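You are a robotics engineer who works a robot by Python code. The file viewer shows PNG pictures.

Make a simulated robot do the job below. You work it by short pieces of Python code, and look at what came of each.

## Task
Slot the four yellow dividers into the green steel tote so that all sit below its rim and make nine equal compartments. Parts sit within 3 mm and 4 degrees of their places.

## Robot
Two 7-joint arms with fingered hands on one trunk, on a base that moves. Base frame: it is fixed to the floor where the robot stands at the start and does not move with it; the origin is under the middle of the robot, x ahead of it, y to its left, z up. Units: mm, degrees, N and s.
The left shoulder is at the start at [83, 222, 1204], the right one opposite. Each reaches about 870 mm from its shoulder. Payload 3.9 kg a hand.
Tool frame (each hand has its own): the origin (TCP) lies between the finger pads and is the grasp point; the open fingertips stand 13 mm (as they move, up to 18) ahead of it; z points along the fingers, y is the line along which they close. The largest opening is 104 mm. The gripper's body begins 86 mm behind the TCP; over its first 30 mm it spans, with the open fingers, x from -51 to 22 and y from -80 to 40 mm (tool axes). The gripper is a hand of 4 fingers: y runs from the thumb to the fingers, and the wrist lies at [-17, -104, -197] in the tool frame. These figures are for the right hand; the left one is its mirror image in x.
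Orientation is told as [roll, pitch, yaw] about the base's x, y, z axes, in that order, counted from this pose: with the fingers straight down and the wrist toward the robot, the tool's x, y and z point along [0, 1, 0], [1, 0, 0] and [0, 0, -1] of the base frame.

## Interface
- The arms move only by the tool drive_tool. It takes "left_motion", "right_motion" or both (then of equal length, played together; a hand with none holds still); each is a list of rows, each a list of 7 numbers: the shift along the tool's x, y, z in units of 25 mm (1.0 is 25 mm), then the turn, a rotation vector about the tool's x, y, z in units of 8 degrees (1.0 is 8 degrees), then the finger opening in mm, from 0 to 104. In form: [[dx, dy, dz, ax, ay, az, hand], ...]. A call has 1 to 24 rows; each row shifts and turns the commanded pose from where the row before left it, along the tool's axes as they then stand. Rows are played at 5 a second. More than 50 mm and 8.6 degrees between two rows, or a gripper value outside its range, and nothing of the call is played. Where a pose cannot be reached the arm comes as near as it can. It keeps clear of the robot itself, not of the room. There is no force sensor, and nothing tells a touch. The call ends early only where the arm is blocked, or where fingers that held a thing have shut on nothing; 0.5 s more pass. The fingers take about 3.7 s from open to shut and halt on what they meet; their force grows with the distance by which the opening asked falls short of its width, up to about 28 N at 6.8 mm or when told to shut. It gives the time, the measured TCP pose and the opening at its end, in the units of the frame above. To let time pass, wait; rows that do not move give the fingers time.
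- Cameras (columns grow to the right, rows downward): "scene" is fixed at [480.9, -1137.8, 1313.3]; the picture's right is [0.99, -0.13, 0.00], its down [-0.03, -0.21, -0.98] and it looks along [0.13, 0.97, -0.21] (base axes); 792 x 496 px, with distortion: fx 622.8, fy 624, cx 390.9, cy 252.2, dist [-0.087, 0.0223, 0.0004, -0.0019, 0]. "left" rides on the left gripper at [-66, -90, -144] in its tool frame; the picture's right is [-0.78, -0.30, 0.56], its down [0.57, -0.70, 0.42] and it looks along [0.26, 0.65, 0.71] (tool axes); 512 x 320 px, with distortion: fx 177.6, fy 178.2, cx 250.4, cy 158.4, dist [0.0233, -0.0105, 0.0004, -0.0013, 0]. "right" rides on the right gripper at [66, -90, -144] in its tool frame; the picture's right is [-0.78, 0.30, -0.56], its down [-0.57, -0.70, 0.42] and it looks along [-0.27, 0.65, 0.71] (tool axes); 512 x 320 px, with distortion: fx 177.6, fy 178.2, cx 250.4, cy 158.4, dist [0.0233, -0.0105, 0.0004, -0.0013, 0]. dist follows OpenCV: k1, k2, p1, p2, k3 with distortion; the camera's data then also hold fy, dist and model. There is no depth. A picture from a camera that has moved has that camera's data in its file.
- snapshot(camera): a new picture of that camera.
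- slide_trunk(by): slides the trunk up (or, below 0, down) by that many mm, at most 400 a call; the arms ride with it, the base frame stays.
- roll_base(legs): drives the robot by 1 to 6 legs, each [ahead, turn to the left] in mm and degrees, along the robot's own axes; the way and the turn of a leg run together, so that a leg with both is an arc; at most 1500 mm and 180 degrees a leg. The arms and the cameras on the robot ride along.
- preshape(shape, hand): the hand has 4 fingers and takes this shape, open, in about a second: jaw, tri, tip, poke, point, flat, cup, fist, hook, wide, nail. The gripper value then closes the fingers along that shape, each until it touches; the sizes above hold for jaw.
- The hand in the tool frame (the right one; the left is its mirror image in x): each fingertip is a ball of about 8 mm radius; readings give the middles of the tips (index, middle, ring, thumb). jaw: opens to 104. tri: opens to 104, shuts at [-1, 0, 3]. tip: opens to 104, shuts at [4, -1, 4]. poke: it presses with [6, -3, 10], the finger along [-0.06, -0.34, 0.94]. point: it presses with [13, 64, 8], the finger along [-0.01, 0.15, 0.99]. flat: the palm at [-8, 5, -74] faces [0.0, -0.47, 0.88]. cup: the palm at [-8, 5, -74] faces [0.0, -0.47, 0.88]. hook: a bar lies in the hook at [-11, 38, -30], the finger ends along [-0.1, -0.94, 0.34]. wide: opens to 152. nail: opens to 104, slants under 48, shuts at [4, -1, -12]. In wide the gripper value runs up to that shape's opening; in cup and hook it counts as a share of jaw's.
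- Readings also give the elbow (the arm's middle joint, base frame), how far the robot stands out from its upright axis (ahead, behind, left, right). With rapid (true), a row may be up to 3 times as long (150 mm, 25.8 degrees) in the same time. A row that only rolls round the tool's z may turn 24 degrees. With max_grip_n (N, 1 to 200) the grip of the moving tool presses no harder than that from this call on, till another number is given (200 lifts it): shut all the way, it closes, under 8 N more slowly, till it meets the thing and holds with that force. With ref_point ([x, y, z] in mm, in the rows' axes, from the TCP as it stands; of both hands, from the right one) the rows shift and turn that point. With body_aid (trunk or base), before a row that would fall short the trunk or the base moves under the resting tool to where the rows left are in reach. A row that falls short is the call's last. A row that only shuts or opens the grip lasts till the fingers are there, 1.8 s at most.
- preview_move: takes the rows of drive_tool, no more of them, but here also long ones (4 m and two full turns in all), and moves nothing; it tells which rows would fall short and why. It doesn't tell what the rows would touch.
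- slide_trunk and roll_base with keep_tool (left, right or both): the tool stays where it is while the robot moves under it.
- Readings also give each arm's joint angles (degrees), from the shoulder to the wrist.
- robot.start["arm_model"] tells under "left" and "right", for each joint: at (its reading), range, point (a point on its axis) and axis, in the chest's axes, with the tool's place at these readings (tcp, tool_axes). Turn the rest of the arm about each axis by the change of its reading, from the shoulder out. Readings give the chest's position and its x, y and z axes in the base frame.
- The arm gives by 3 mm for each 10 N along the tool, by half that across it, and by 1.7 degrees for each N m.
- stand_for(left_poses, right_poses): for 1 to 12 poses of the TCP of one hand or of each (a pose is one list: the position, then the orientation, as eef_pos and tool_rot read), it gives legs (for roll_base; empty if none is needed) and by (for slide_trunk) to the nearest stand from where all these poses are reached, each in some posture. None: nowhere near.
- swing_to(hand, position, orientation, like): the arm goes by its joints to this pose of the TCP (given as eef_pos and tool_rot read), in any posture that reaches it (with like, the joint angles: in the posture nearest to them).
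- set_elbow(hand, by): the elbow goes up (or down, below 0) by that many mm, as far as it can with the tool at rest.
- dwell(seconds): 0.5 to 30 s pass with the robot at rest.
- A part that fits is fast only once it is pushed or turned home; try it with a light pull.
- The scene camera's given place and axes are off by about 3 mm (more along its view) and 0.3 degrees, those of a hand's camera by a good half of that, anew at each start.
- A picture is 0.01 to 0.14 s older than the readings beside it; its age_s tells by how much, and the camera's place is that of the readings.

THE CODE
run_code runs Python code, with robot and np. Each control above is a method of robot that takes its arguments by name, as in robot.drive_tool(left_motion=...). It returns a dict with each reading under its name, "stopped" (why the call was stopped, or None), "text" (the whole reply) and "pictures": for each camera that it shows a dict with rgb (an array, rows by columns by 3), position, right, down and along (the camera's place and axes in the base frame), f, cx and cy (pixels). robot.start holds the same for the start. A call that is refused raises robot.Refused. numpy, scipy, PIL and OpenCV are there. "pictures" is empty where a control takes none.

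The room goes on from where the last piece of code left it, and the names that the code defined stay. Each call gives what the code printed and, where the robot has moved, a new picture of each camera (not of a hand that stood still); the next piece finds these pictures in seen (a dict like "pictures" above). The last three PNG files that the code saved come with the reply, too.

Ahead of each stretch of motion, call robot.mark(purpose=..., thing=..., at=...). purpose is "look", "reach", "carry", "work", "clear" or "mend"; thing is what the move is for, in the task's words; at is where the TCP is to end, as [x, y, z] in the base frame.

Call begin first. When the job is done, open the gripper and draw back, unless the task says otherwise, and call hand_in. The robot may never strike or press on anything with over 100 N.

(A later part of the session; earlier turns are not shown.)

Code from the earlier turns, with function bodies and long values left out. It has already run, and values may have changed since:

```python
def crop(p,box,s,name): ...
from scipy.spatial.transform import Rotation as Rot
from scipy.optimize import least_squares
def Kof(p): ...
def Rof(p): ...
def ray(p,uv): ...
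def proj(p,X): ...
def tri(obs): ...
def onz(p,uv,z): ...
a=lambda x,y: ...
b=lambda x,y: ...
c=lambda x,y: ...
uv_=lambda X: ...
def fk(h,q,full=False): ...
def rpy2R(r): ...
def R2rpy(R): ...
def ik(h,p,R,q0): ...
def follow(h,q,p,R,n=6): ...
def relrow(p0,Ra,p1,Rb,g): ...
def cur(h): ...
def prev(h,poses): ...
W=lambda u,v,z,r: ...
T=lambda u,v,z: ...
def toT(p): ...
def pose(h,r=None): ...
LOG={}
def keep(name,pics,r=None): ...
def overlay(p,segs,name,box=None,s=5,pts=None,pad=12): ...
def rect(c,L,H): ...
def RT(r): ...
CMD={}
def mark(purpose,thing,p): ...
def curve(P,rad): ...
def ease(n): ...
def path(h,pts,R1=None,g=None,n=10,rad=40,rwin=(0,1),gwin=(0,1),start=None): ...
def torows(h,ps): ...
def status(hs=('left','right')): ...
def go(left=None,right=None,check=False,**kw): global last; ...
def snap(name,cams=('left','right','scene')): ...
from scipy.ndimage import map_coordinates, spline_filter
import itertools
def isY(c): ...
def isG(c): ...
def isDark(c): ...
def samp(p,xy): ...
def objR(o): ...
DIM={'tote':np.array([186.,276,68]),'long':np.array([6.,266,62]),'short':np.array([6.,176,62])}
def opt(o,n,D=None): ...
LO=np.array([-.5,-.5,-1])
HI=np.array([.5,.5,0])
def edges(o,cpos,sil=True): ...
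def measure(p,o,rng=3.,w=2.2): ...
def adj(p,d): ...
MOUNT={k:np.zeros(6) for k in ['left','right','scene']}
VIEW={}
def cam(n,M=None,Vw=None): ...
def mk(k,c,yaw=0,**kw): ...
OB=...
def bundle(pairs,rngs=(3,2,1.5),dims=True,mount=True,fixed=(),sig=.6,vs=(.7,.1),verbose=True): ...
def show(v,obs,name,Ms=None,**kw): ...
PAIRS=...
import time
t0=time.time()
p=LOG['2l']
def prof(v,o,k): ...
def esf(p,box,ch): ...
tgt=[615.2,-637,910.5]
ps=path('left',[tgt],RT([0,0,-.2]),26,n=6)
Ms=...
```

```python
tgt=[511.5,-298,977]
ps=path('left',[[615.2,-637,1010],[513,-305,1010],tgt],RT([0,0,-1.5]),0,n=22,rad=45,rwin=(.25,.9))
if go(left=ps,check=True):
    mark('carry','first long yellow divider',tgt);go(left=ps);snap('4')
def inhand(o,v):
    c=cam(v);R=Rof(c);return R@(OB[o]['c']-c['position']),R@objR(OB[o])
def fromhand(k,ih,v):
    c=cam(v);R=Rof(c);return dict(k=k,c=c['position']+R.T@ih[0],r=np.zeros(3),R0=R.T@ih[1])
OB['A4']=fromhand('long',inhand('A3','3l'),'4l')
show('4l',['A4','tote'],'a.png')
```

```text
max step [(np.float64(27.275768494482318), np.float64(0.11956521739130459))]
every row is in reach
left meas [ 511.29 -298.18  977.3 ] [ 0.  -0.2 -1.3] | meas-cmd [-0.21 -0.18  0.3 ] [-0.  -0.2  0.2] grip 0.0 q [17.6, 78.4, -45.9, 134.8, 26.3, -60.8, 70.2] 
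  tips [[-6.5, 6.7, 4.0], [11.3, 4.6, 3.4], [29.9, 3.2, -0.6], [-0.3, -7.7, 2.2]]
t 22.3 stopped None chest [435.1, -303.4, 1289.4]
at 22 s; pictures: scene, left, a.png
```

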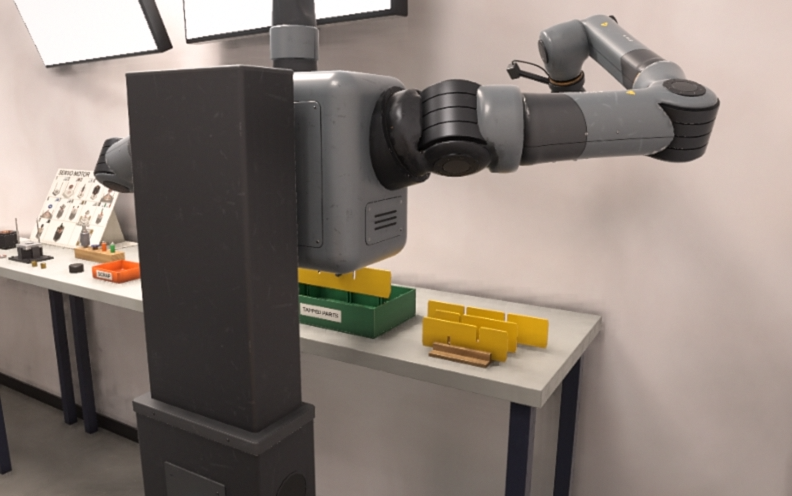

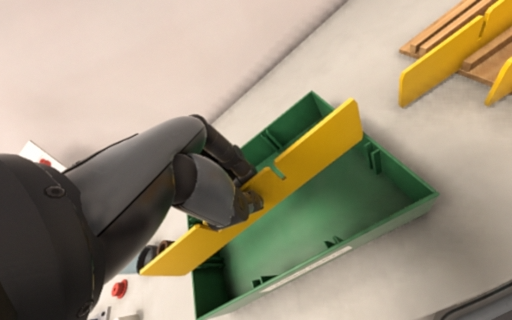

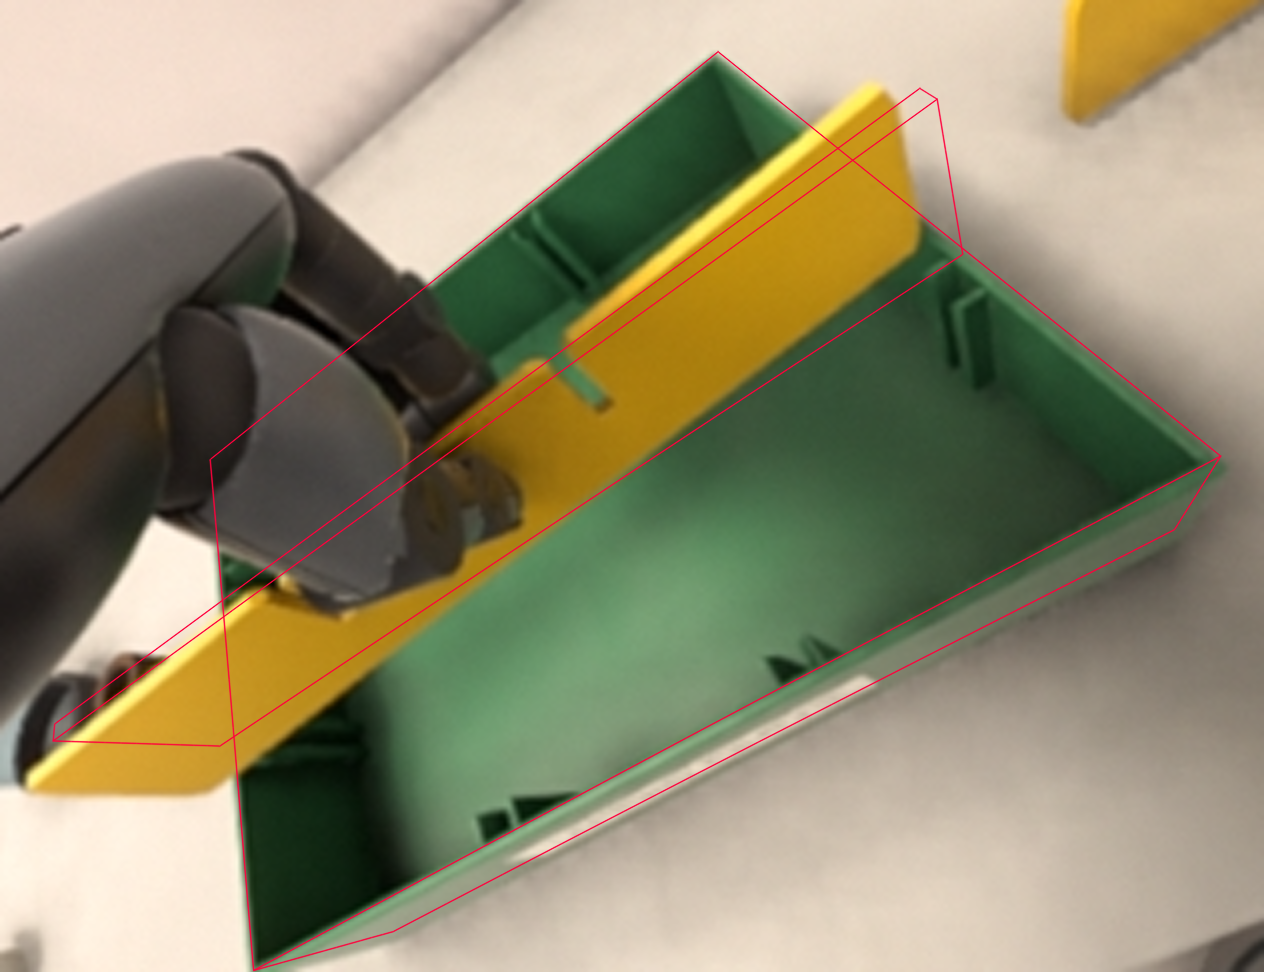

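```python
OB['A4']['r']=np.array([0,0,4.7])
Ms=bundle([('4l','A4')],rngs=(8,5,3),dims=False,mount=False,vs=(.01,.001))
PAIRS=[(v,'tote') for v in ['0s','0l','1l','2l','3l','4l','1r']]+[(v,o) for v in ['0s','0r','1l','1r','2l'] for o in ['A','B','S1','S2']]+[('3l','B'),('4l','B'),('4l','S2'),('4l','A4'),('4s','A4')]
Ms=bundle(PAIRS)
def ribs(gap=7.,tw=2.,dp=9.,wall=3.,zt=0,o='tote',inner=(180,270),depth=60):
    t=OB[o];R=objR(t);segs=[]
    for ax in [0,1]:
        for sg in [-1,1]:
            for c0 in [-1,1]:
                for sd in [-1,1]:
                    def P(a,b,z):
                        v=np.zeros(3);v[ax]=sg*(inner[ax]/2-a);v[1-ax]=c0*inner[1-ax]/6+sd*(gap/2+b);v[2]=z;return t['c']+R@v
                    q=[P(0,0,zt),P(dp,0,zt),P(dp,tw,zt),P(0,tw,zt)];segs+=[(q[i],q[i+1]) for i in range(3)]
                    if depth: segs.append((q[1],P(dp,0,-depth)))
    q=[t['c']+R@np.array([a*inner[0]/2,b*inner[1]/2,0]) for a,b in [(1,1),(1,-1),(-1,-1),(-1,1)]]
    return segs+[(q[i],q[(i+1)%4]) for i in range(4)]
show('4l',['A4','tote'],'a.png',Ms,extra=ribs());show('4l',['A4','tote'],'b.png',box=(345,120,405,180),s=16,extra=ribs());overlay(LOG['4l'],[],'c.png',box=(345,120,405,180),s=16)
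```

```text
[('4l', 'A4', 218, -0.04, 0.23)]
A4 [ 509.57 -287.08  994.61] [0.84 2.57 4.92] sd [0.44 0.69 0.4  0.37 0.27 0.23]
{'4l': array([-0.,  0.,  0.,  0., -0., -0.])}
[('0s', 'tote', 145, -0.03, 0.12), ('0l', 'tote', 204, 0.01, 0.21), ('1l', 'tote', 176, 0.06, 0.16), ('2l', 'tote', 44, -0.09, 0.14), ('3l', 'tote', 17, -0.01, 0.07), ('4l', 'tote', 129, -0.02, 0.12), ('1r', 'tote', 12, -0.08, 0.23), ('0s', 'A', 69, 0.04, 0.13), ('0s', 'B', 25, 0.14, 0.21), ('0s', 'S1', 20, -0.02, 0.1), ('0s', 'S2', 5, 0.05, 0.11), ('0r', 'A', 76, 0.02, 0.08), ('0r', 'B', 34, 0.16, 0.35), ('0r', 'S1', 25, 0.19, 0.34), ('0r', 'S2', 16, 0.09, 0.17), ('1l', 'A', 48, -0.12, 0.26), ('1l', 'B', 32, -0.02, 0.11), ('1l', 'S2', 7, 0.14, 0.2), ('1r', 'A', 101, 0.02, 0.08), ('1r', 'B', 79, -0.02, 0.1), ('1r', 'S1', 25, 0.02, 0.11), ('1r', 'S2', 60, -0.03, 0.12), ('2l', 'A', 134, -0.02, 0.11), ('2l', 'B', 178, 0.02, 0.11), ('2l', 'S2', 23, 0.04, 0.07), ('3l', 'B', 189, 0.0, 0.16), ('4l', 'B', 81, -0.1, 0.17), ('4l', 'S2', 14, -0.08, 0.17), ('4l', 'A4', 204, -0.03, 0.17), ('4s', 'A4', 69, -0.01, 0.11)]
A [ 614.69 -628.78  925.95] [ 0.01  0.22 -0.07] sd [0.93 0.88 1.47 0.08 0.25 0.1 ]
A4 [ 512.12 -290.21  993.39] [2.28 2.61 5.58] sd [0.96 0.89 1.44 0.16 0.28 0.14]
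B [ 559.1  -628.68  927.07] [ 0.    0.   -0.12] sd [0.9  0.87 1.46 0.08 0.22 0.09]
S1 [ 448.78 -628.33  927.46] [ 0.01 -0.15 -0.16] sd [0.94 0.89 1.48 0.1  0.85 0.28]
S2 [ 503.92 -628.57  927.45] [ 0.01  0.28 -0.11] sd [0.9  0.87 1.59 0.1  0.27 0.12]
tote [ 540.09 -289.81  924.46] [-0.   -0.   -0.13] sd [0.9  0.83 1.47 0.03 0.03 0.1 ]
{'0r': array([-0.34, -0.19,  0.3 , -0.07,  0.01, -0.04]), '1l': array([ 0.08, -0.35,  0.1 ,  0.03, -0.01, -0.07]), '1r': array([-0.06,  0.05, -0.15,  0.01,  0.03,  0.04]), '2l': array([-0.28, -0.01, -0.03, -0.07,  0.07,  0.05]), '3l': array([ 0.66,  0.41, -0.14,  0.03, -0.03, -0.  ]), '4l': array([ 0.13, -0.37, -0.26, -0.  , -0.06, -0.09])}
{'left': array([ 1.05, -0.47,  1.43,  0.02,  0.19,  0.14]), 'right': array([ 1.05,  0.72, -1.23, -0.01,  0.09, -0.04]), 'scene': array([ 0.26, -0.78,  4.41,  0.15, -0.01, -0.29])}
{'tote': array([183.2 , 274.25,  64.1 ]), 'long': array([  4.22, 265.91,  58.53]), 'short': array([  4.22, 175.56,  58.53])} [0.33 0.49 0.39 0.2  0.54 0.33 0.52]
at 22 s; pictures: a.png, b.png, c.png
```

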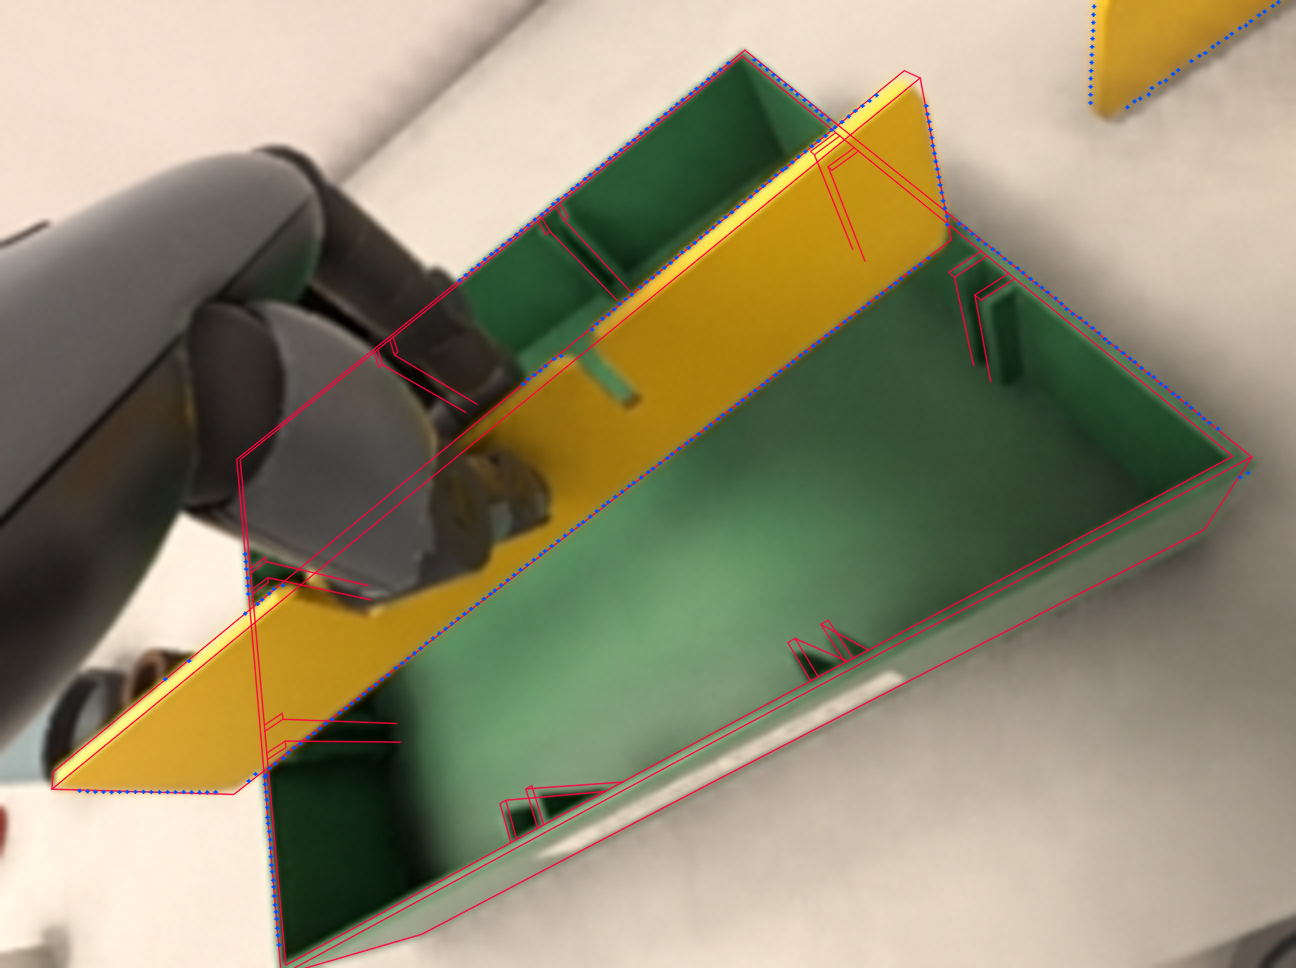

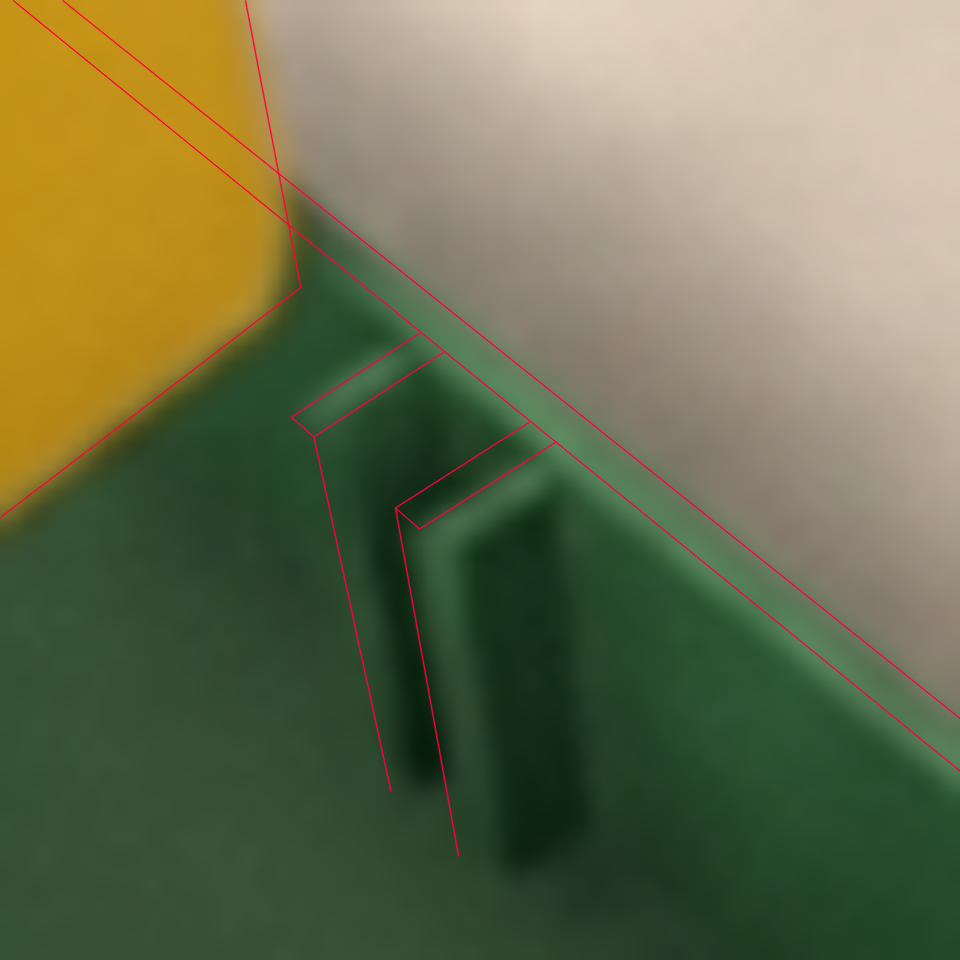

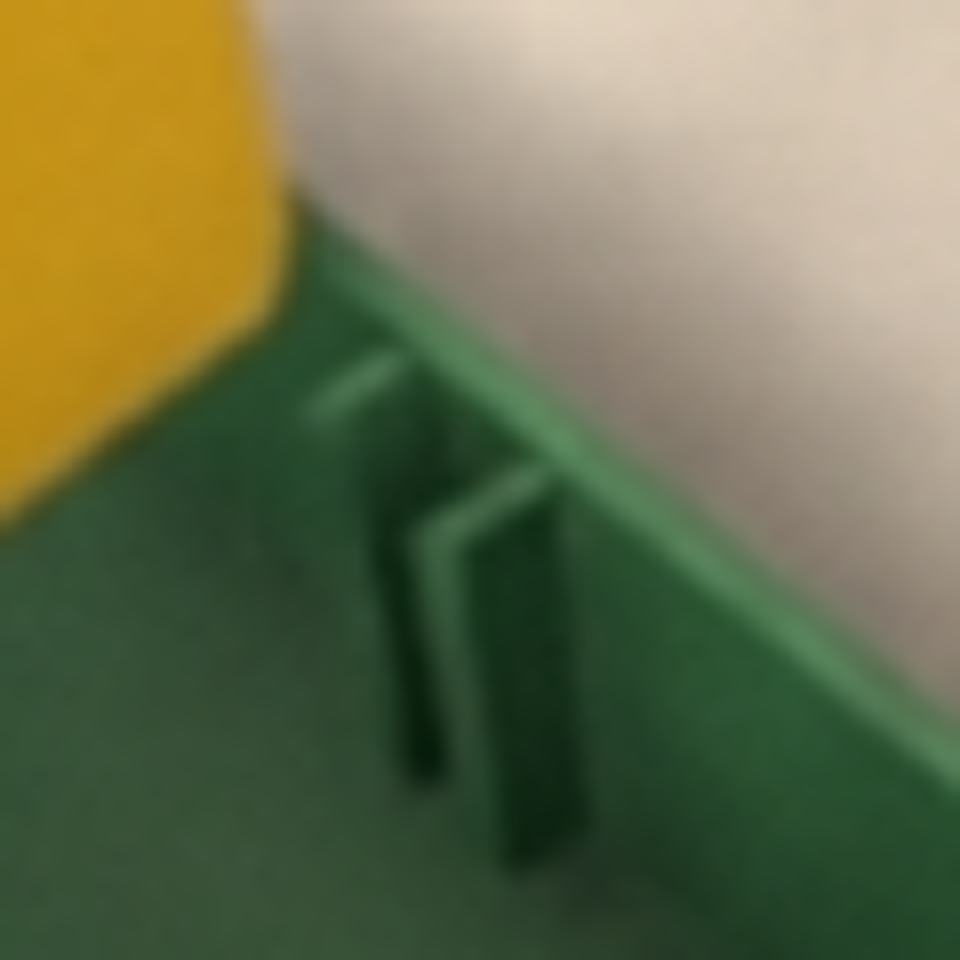

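```python
for o in ['B','S1','S2']: OB[o+'4']=mk(OB[o]['k'],OB[o]['c'],rack=1)
PAIRS=[(v,'tote') for v in ['0s','0l','1l','2l','3l','4l','1r']]+[(v,o) for v in ['0s','0r','1l','1r','2l'] for o in ['A','B','S1','S2']]+[('3l','B'),('4l','B4'),('4s','B4'),('4r','B4'),('4l','A4'),('4s','A4')]
Ms=bundle(PAIRS,rngs=(2,1.5))
def slot(kind,sg,dz,yaw=0):
    t=OB['tote'];R=objR(t);v=np.array([sg*30.,0,dz]) if kind=='long' else np.array([0,sg*45.,dz])
    return t['c']+R@v,R@Rot.from_euler('z',yaw,degrees=True).as_matrix()
def handfor(h,o,c,R):
    dR=R@objR(OB[o]).T;return c+dR@(CMD[h][0]-OB[o]['c']),dR@CMD[h][1]
tp,tR=handfor('left','A4',*slot('long',-1,DIM['long'][2]+4));print(tp,R2rpy(tR))
if np.linalg.norm(tp-CMD['left'][0])<12:
    mark('carry','first long yellow divider',tp);go(left=path('left',[tp],tR,n=4));ih=inhand('A4','4l');snap('5')
    OB['A5']=fromhand('long',ih,'5l')
    Ms=bundle([('5l','tote'),('5l','A5'),('5s','A5')],dims=False,mount=False,fixed=['tote']);print(slot('long',-1,0)[0])
    show('5l',['A5','tote'],'a.png',Ms,extra=ribs(9,1.5,depth=0));show('5s',['A5','tote'],'b.png',Ms)
```

```text
[('0s', 'tote', 145, -0.05, 0.12), ('0l', 'tote', 204, 0.01, 0.21), ('1l', 'tote', 176, 0.06, 0.16), ('2l', 'tote', 44, -0.1, 0.16), ('3l', 'tote', 17, -0.04, 0.12), ('4l', 'tote', 129, 0.01, 0.1), ('1r', 'tote', 12, -0.05, 0.16), ('0s', 'A', 69, 0.02, 0.14), ('0s', 'B', 26, 0.06, 0.15), ('0s', 'S1', 20, -0.04, 0.12), ('0s', 'S2', 5, 0.09, 0.13), ('0r', 'A', 76, 0.03, 0.08), ('0r', 'B', 34, 0.13, 0.24), ('0r', 'S1', 25, 0.16, 0.33), ('0r', 'S2', 16, 0.04, 0.14), ('1l', 'A', 47, -0.1, 0.28), ('1l', 'B', 31, -0.04, 0.1), ('1l', 'S2', 8, 0.09, 0.16), ('1r', 'A', 101, 0.01, 0.07), ('1r', 'B', 77, 0.0, 0.07), ('1r', 'S1', 24, 0.02, 0.12), ('1r', 'S2', 61, -0.01, 0.14), ('2l',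 'A', 134, -0.01, 0.12), ('2l', 'B', 178, 0.01, 0.1), ('2l', 'S2', 23, 0.01, 0.06), ('3l', 'B', 189, -0.02, 0.15), ('4l', 'B4', 84, -0.05, 0.12), ('4s', 'B4', 86, 0.1, 0.15), ('4r', 'B4', 69, 0.06, 0.09), ('4l', 'A4', 207, -0.04, 0.19), ('4s', 'A4', 69, -0.09, 0.16)]
A [ 614.3  -628.85  925.9 ] [ 0.    0.22 -0.09] sd [0.92 0.87 1.47 0.08 0.26 0.1 ]
A4 [ 511.83 -290.33  992.85] [2.21 2.82 5.5 ] sd [0.96 0.89 1.44 0.16 0.31 0.15]
B [ 558.81 -628.68  926.64] [ 0.02 -0.16 -0.13] sd [0.9  0.86 1.47 0.09 0.23 0.09]
B4 [ 558.78 -628.77  926.26] [-0.02  0.45 -0.13] sd [1.   0.93 1.44 0.08 0.35 0.15]
S1 [ 448.47 -628.36  926.97] [ 0.01 -0.08 -0.11] sd [0.93 0.88 1.48 0.1  0.89 0.29]
S2 [ 503.68 -628.74  926.85] [ 0.01  0.34 -0.08] sd [0.89 0.86 1.66 0.1  0.29 0.13]
tote [ 539.97 -289.9   924.16] [-0.   -0.   -0.15] sd [0.89 0.82 1.47 0.03 0.03 0.1 ]
{'1l': array([ 0.01, -0.36,  0.12,  0.02,  0.  , -0.07]), '1r': array([-0.34,  0.08, -0.11,  0.02,  0.08,  0.03]), '2l': array([-0.28,  0.02, -0.01, -0.08,  0.06,  0.06]), '3l': array([ 0.66,  0.43, -0.21,  0.04, -0.07,  0.01]), '4l': array([ 0.06, -0.4 , -0.31,  0.02, -0.05, -0.13]), '4r': array([ 0.43, -0.08,  0.07, -0.01, -0.05, -0.02])}
{'left': array([ 1.49, -0.04,  1.36,  0.08,  0.15,  0.15]), 'right': array([ 1.35,  0.43, -0.79, -0.04,  0.08, -0.05]), 'scene': array([ 0.19, -1.64,  4.99,  0.1 , -0.01, -0.29])}
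{'tote': array([183.17, 274.24,  63.84]), 'long': array([  4.37, 265.57,  57.83]), 'short': array([  4.37, 175.2 ,  57.83])} [0.34 0.51 0.4  0.22 0.53 0.33 0.52]
[ 509.66 -298.02  970.41] [-1.85 -3.07 -7.05]
left meas [ 509.2  -298.41  970.7 ] [-1.6 -3.1 -6.8] | meas-cmd [-0.46 -0.39  0.29] [ 0.25 -0.06  0.26] grip 0.0 q [14.4, 81.7, -46.3, 134.5, 22.8, -50.7, 69.0] 
  tips [[-6.5, 6.7, 4.0], [11.3, 4.6, 3.4], [29.9, 3.2, -0.6], [-0.3, -7.7, 2.2]]
t 23.4 stopped None chest [435.1, -303.5, 1289.7]
[('5l', 'tote', 117, -0.02, 0.13), ('5l', 'A5', 212, -0.04, 0.16), ('5s', 'A5', 70, -0.04, 0.09)]
A5 [ 509.35 -290.42  986.15] [0.28 0.24 0.05] sd [0.39 0.27 0.19 0.13 0.17 0.12]
{'5l': array([-0.75,  0.69, -2.49, -0.  ,  0.07, -0.07])}
[ 509.97 -289.82  924.16]
at 23 s; pictures: scene, left, a.png, b.png
```

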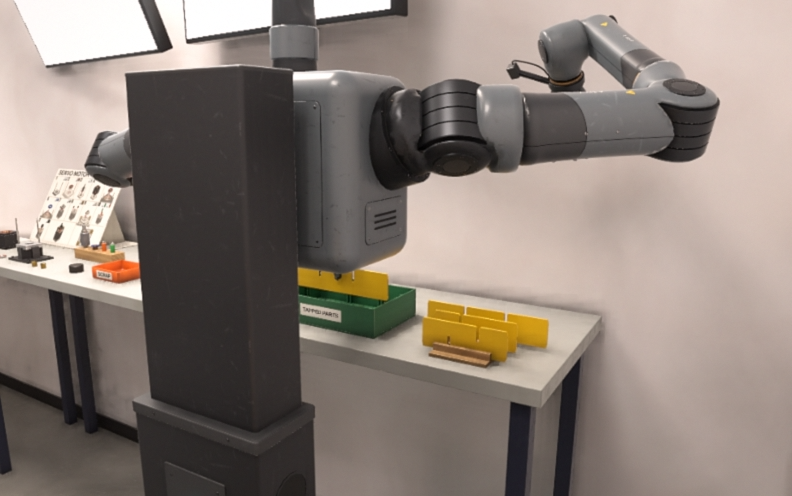

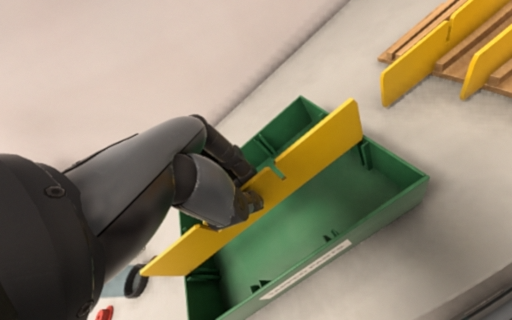

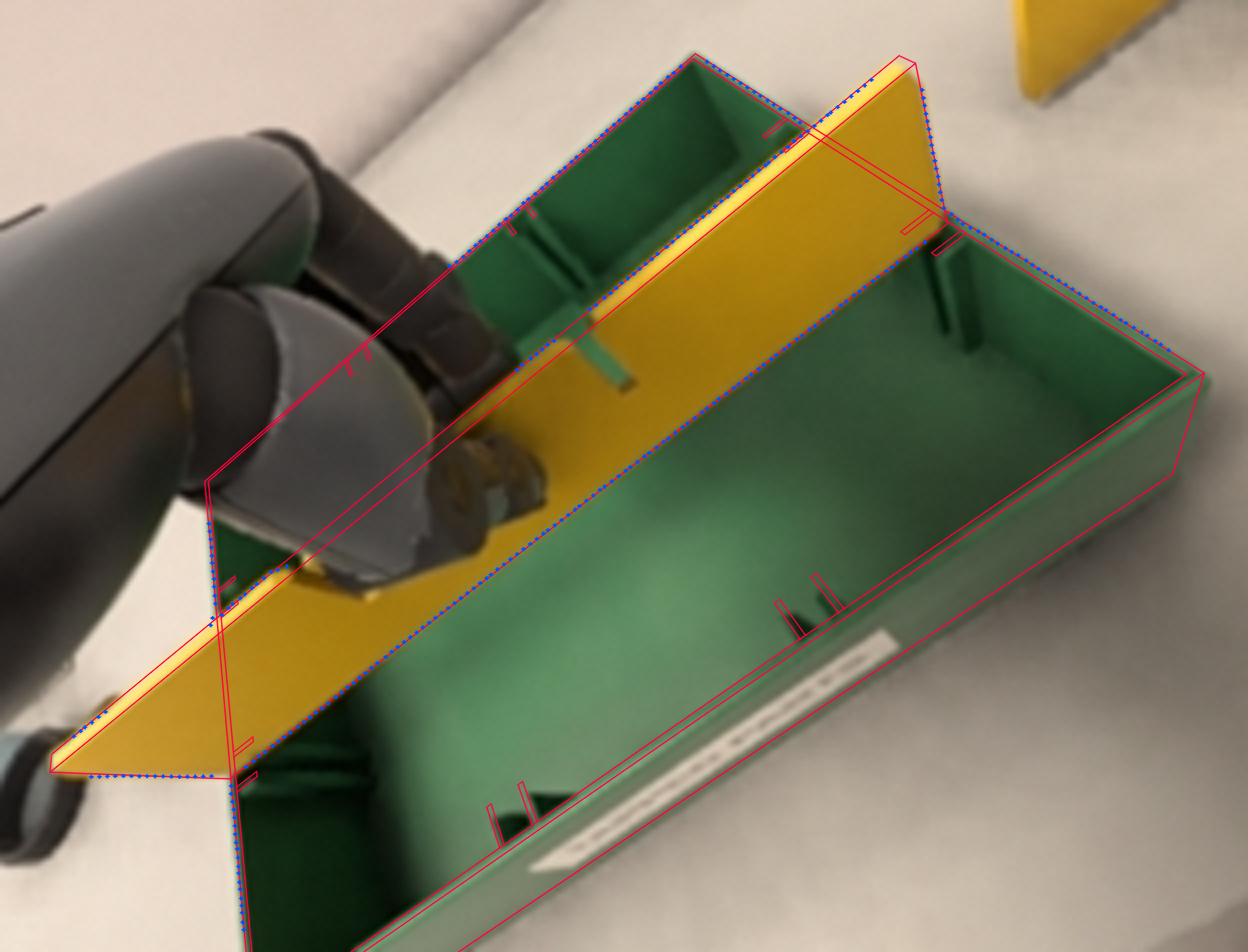

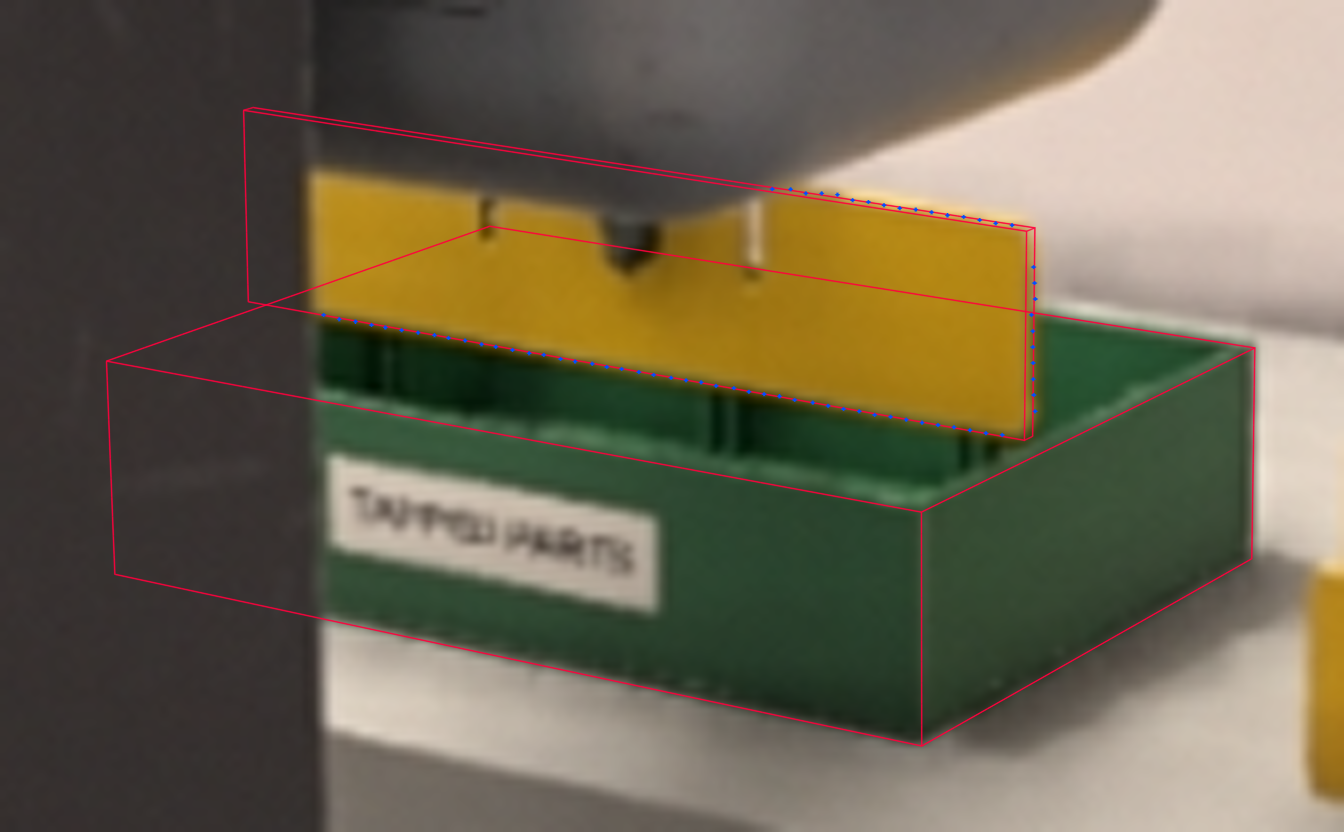

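```python
tp=CMD['left'][0]+[0.2,0.3,-16]
mark('carry','first long yellow divider',tp+[0,0,-48]);go(left=path('left',[tp],n=4));ih=inhand('A5','5l');snap('6')
OB['A6']=fromhand('long',ih,'6l')
Ms=bundle([('6l','tote'),('6l','A6'),('6s','A6')],dims=False,mount=False,fixed=['tote']);print(ih[0],inhand('A6','6l')[0])
overlay(LOG['6l'],[],'a.png',box=(130,80,450,320),s=4)
```

```text
left meas [ 509.91 -297.86  954.8 ] [-1.7 -3.1 -6.8] | meas-cmd [ 0.05 -0.14  0.39] [ 0.15 -0.05  0.25] grip 0.0 q [13.5, 79.6, -47.4, 132.5, 20.4, -49.8, 68.9] 
  tips [[-6.5, 6.7, 4.0], [11.3, 4.6, 3.4], [29.6, 3.8, -0.7], [-0.3, -7.7, 2.2]]
t 24.5 stopped None chest [435.2, -303.4, 1289.7]
[('6l', 'tote', 129, -0.02, 0.14), ('6l', 'A6', 215, -0.02, 0.14), ('6s', 'A6', 68, 0.11, 0.28)]
A6 [ 509.89 -289.63  971.06] [ 0.36  0.33 -0.16] sd [0.41 0.31 0.22 0.15 0.16 0.13]
{'6l': array([-0.27,  0.37, -1.32,  0.02,  0.  , -0.09])}
[-15.47  33.71 167.47] [-15.75  33.62 166.86]
at 25 s; pictures: scene, left, a.png
```

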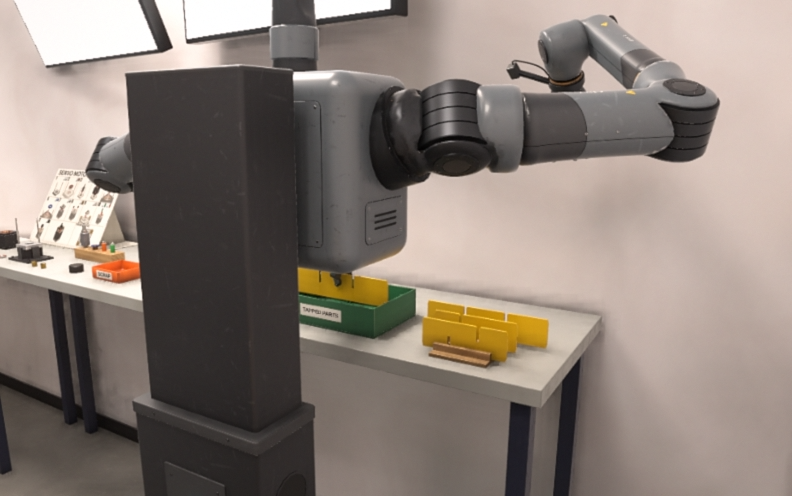

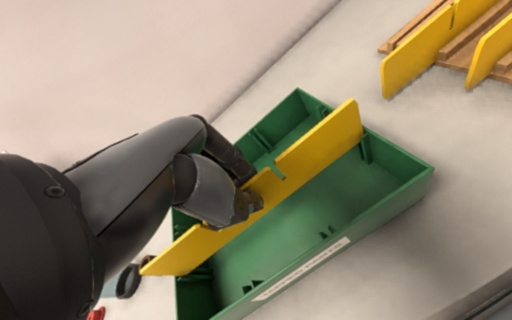

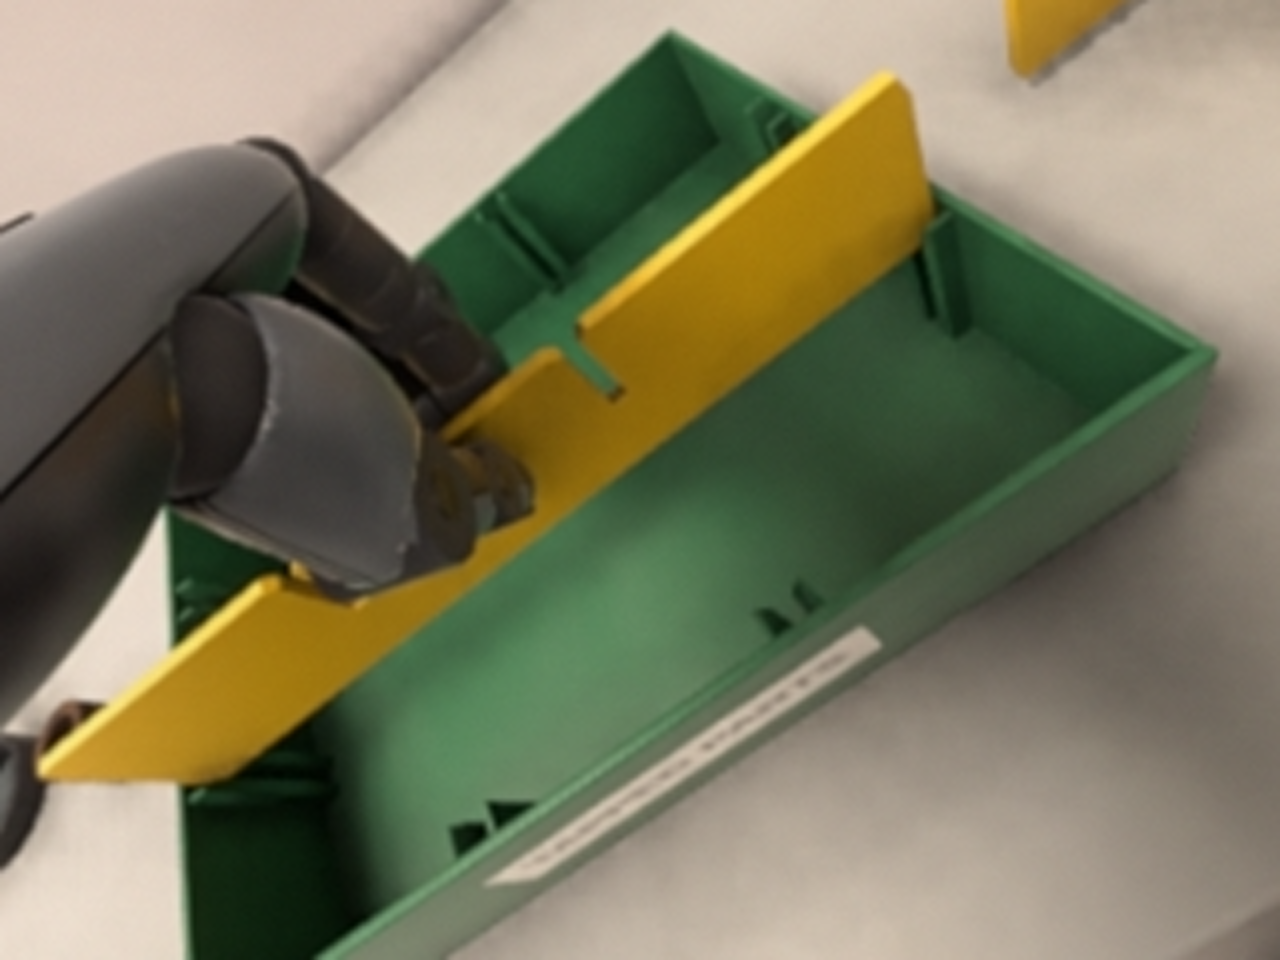

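```python
tp=CMD['left'][0]+[0,0,-50]
go(left=path('left',[tp],n=8));ih=inhand('A6','6l');snap('7')
OB['A7']=fromhand('long',ih,'7l')
Ms=bundle([('7l','tote'),('7l','A7'),('7s','A7')],rngs=(2,1.5),dims=False,mount=False,fixed=['tote']);print(ih[0],inhand('A7','7l')[0])
overlay(LOG['7l'],[],'a.png',box=(120,50,470,320),s=4);overlay(LOG['7s'],[],'b.png',box=(290,255,440,350),s=8)
```

```text
left meas [ 509.27 -297.85  908.1 ] [-1.7 -3.1 -6.8] | meas-cmd [-0.59 -0.13  3.69] [ 0.15 -0.05  0.25] grip 0.0 q [10.7, 73.1, -50.2, 125.8, 13.0, -47.0, 68.8] 
  tips [[-7.5, 6.7, 3.6], [11.3, 4.6, 3.4], [29.6, 3.8, -0.7], [-0.3, -7.7, 2.2]]
t 26.5 stopped None chest [434.9, -303.9, 1289.8]
[('7l', 'tote', 145, -0.01, 0.08), ('7l', 'A7', 164, 0.0, 0.09), ('7s', 'A7', 32, -0.05, 0.21)]
A7 [ 505.45 -298.95  926.96] [-0.01 -1.25 -0.31] sd [0.67 1.1  0.45 0.21 0.22 0.19]
{'7l': array([-0.16, -0.25, -2.04, -0.08,  0.06, -0.05])}
[-15.75  33.62 166.86] [ -9.69  27.59 159.84]
at 27 s; pictures: scene, left, a.png, b.png
```

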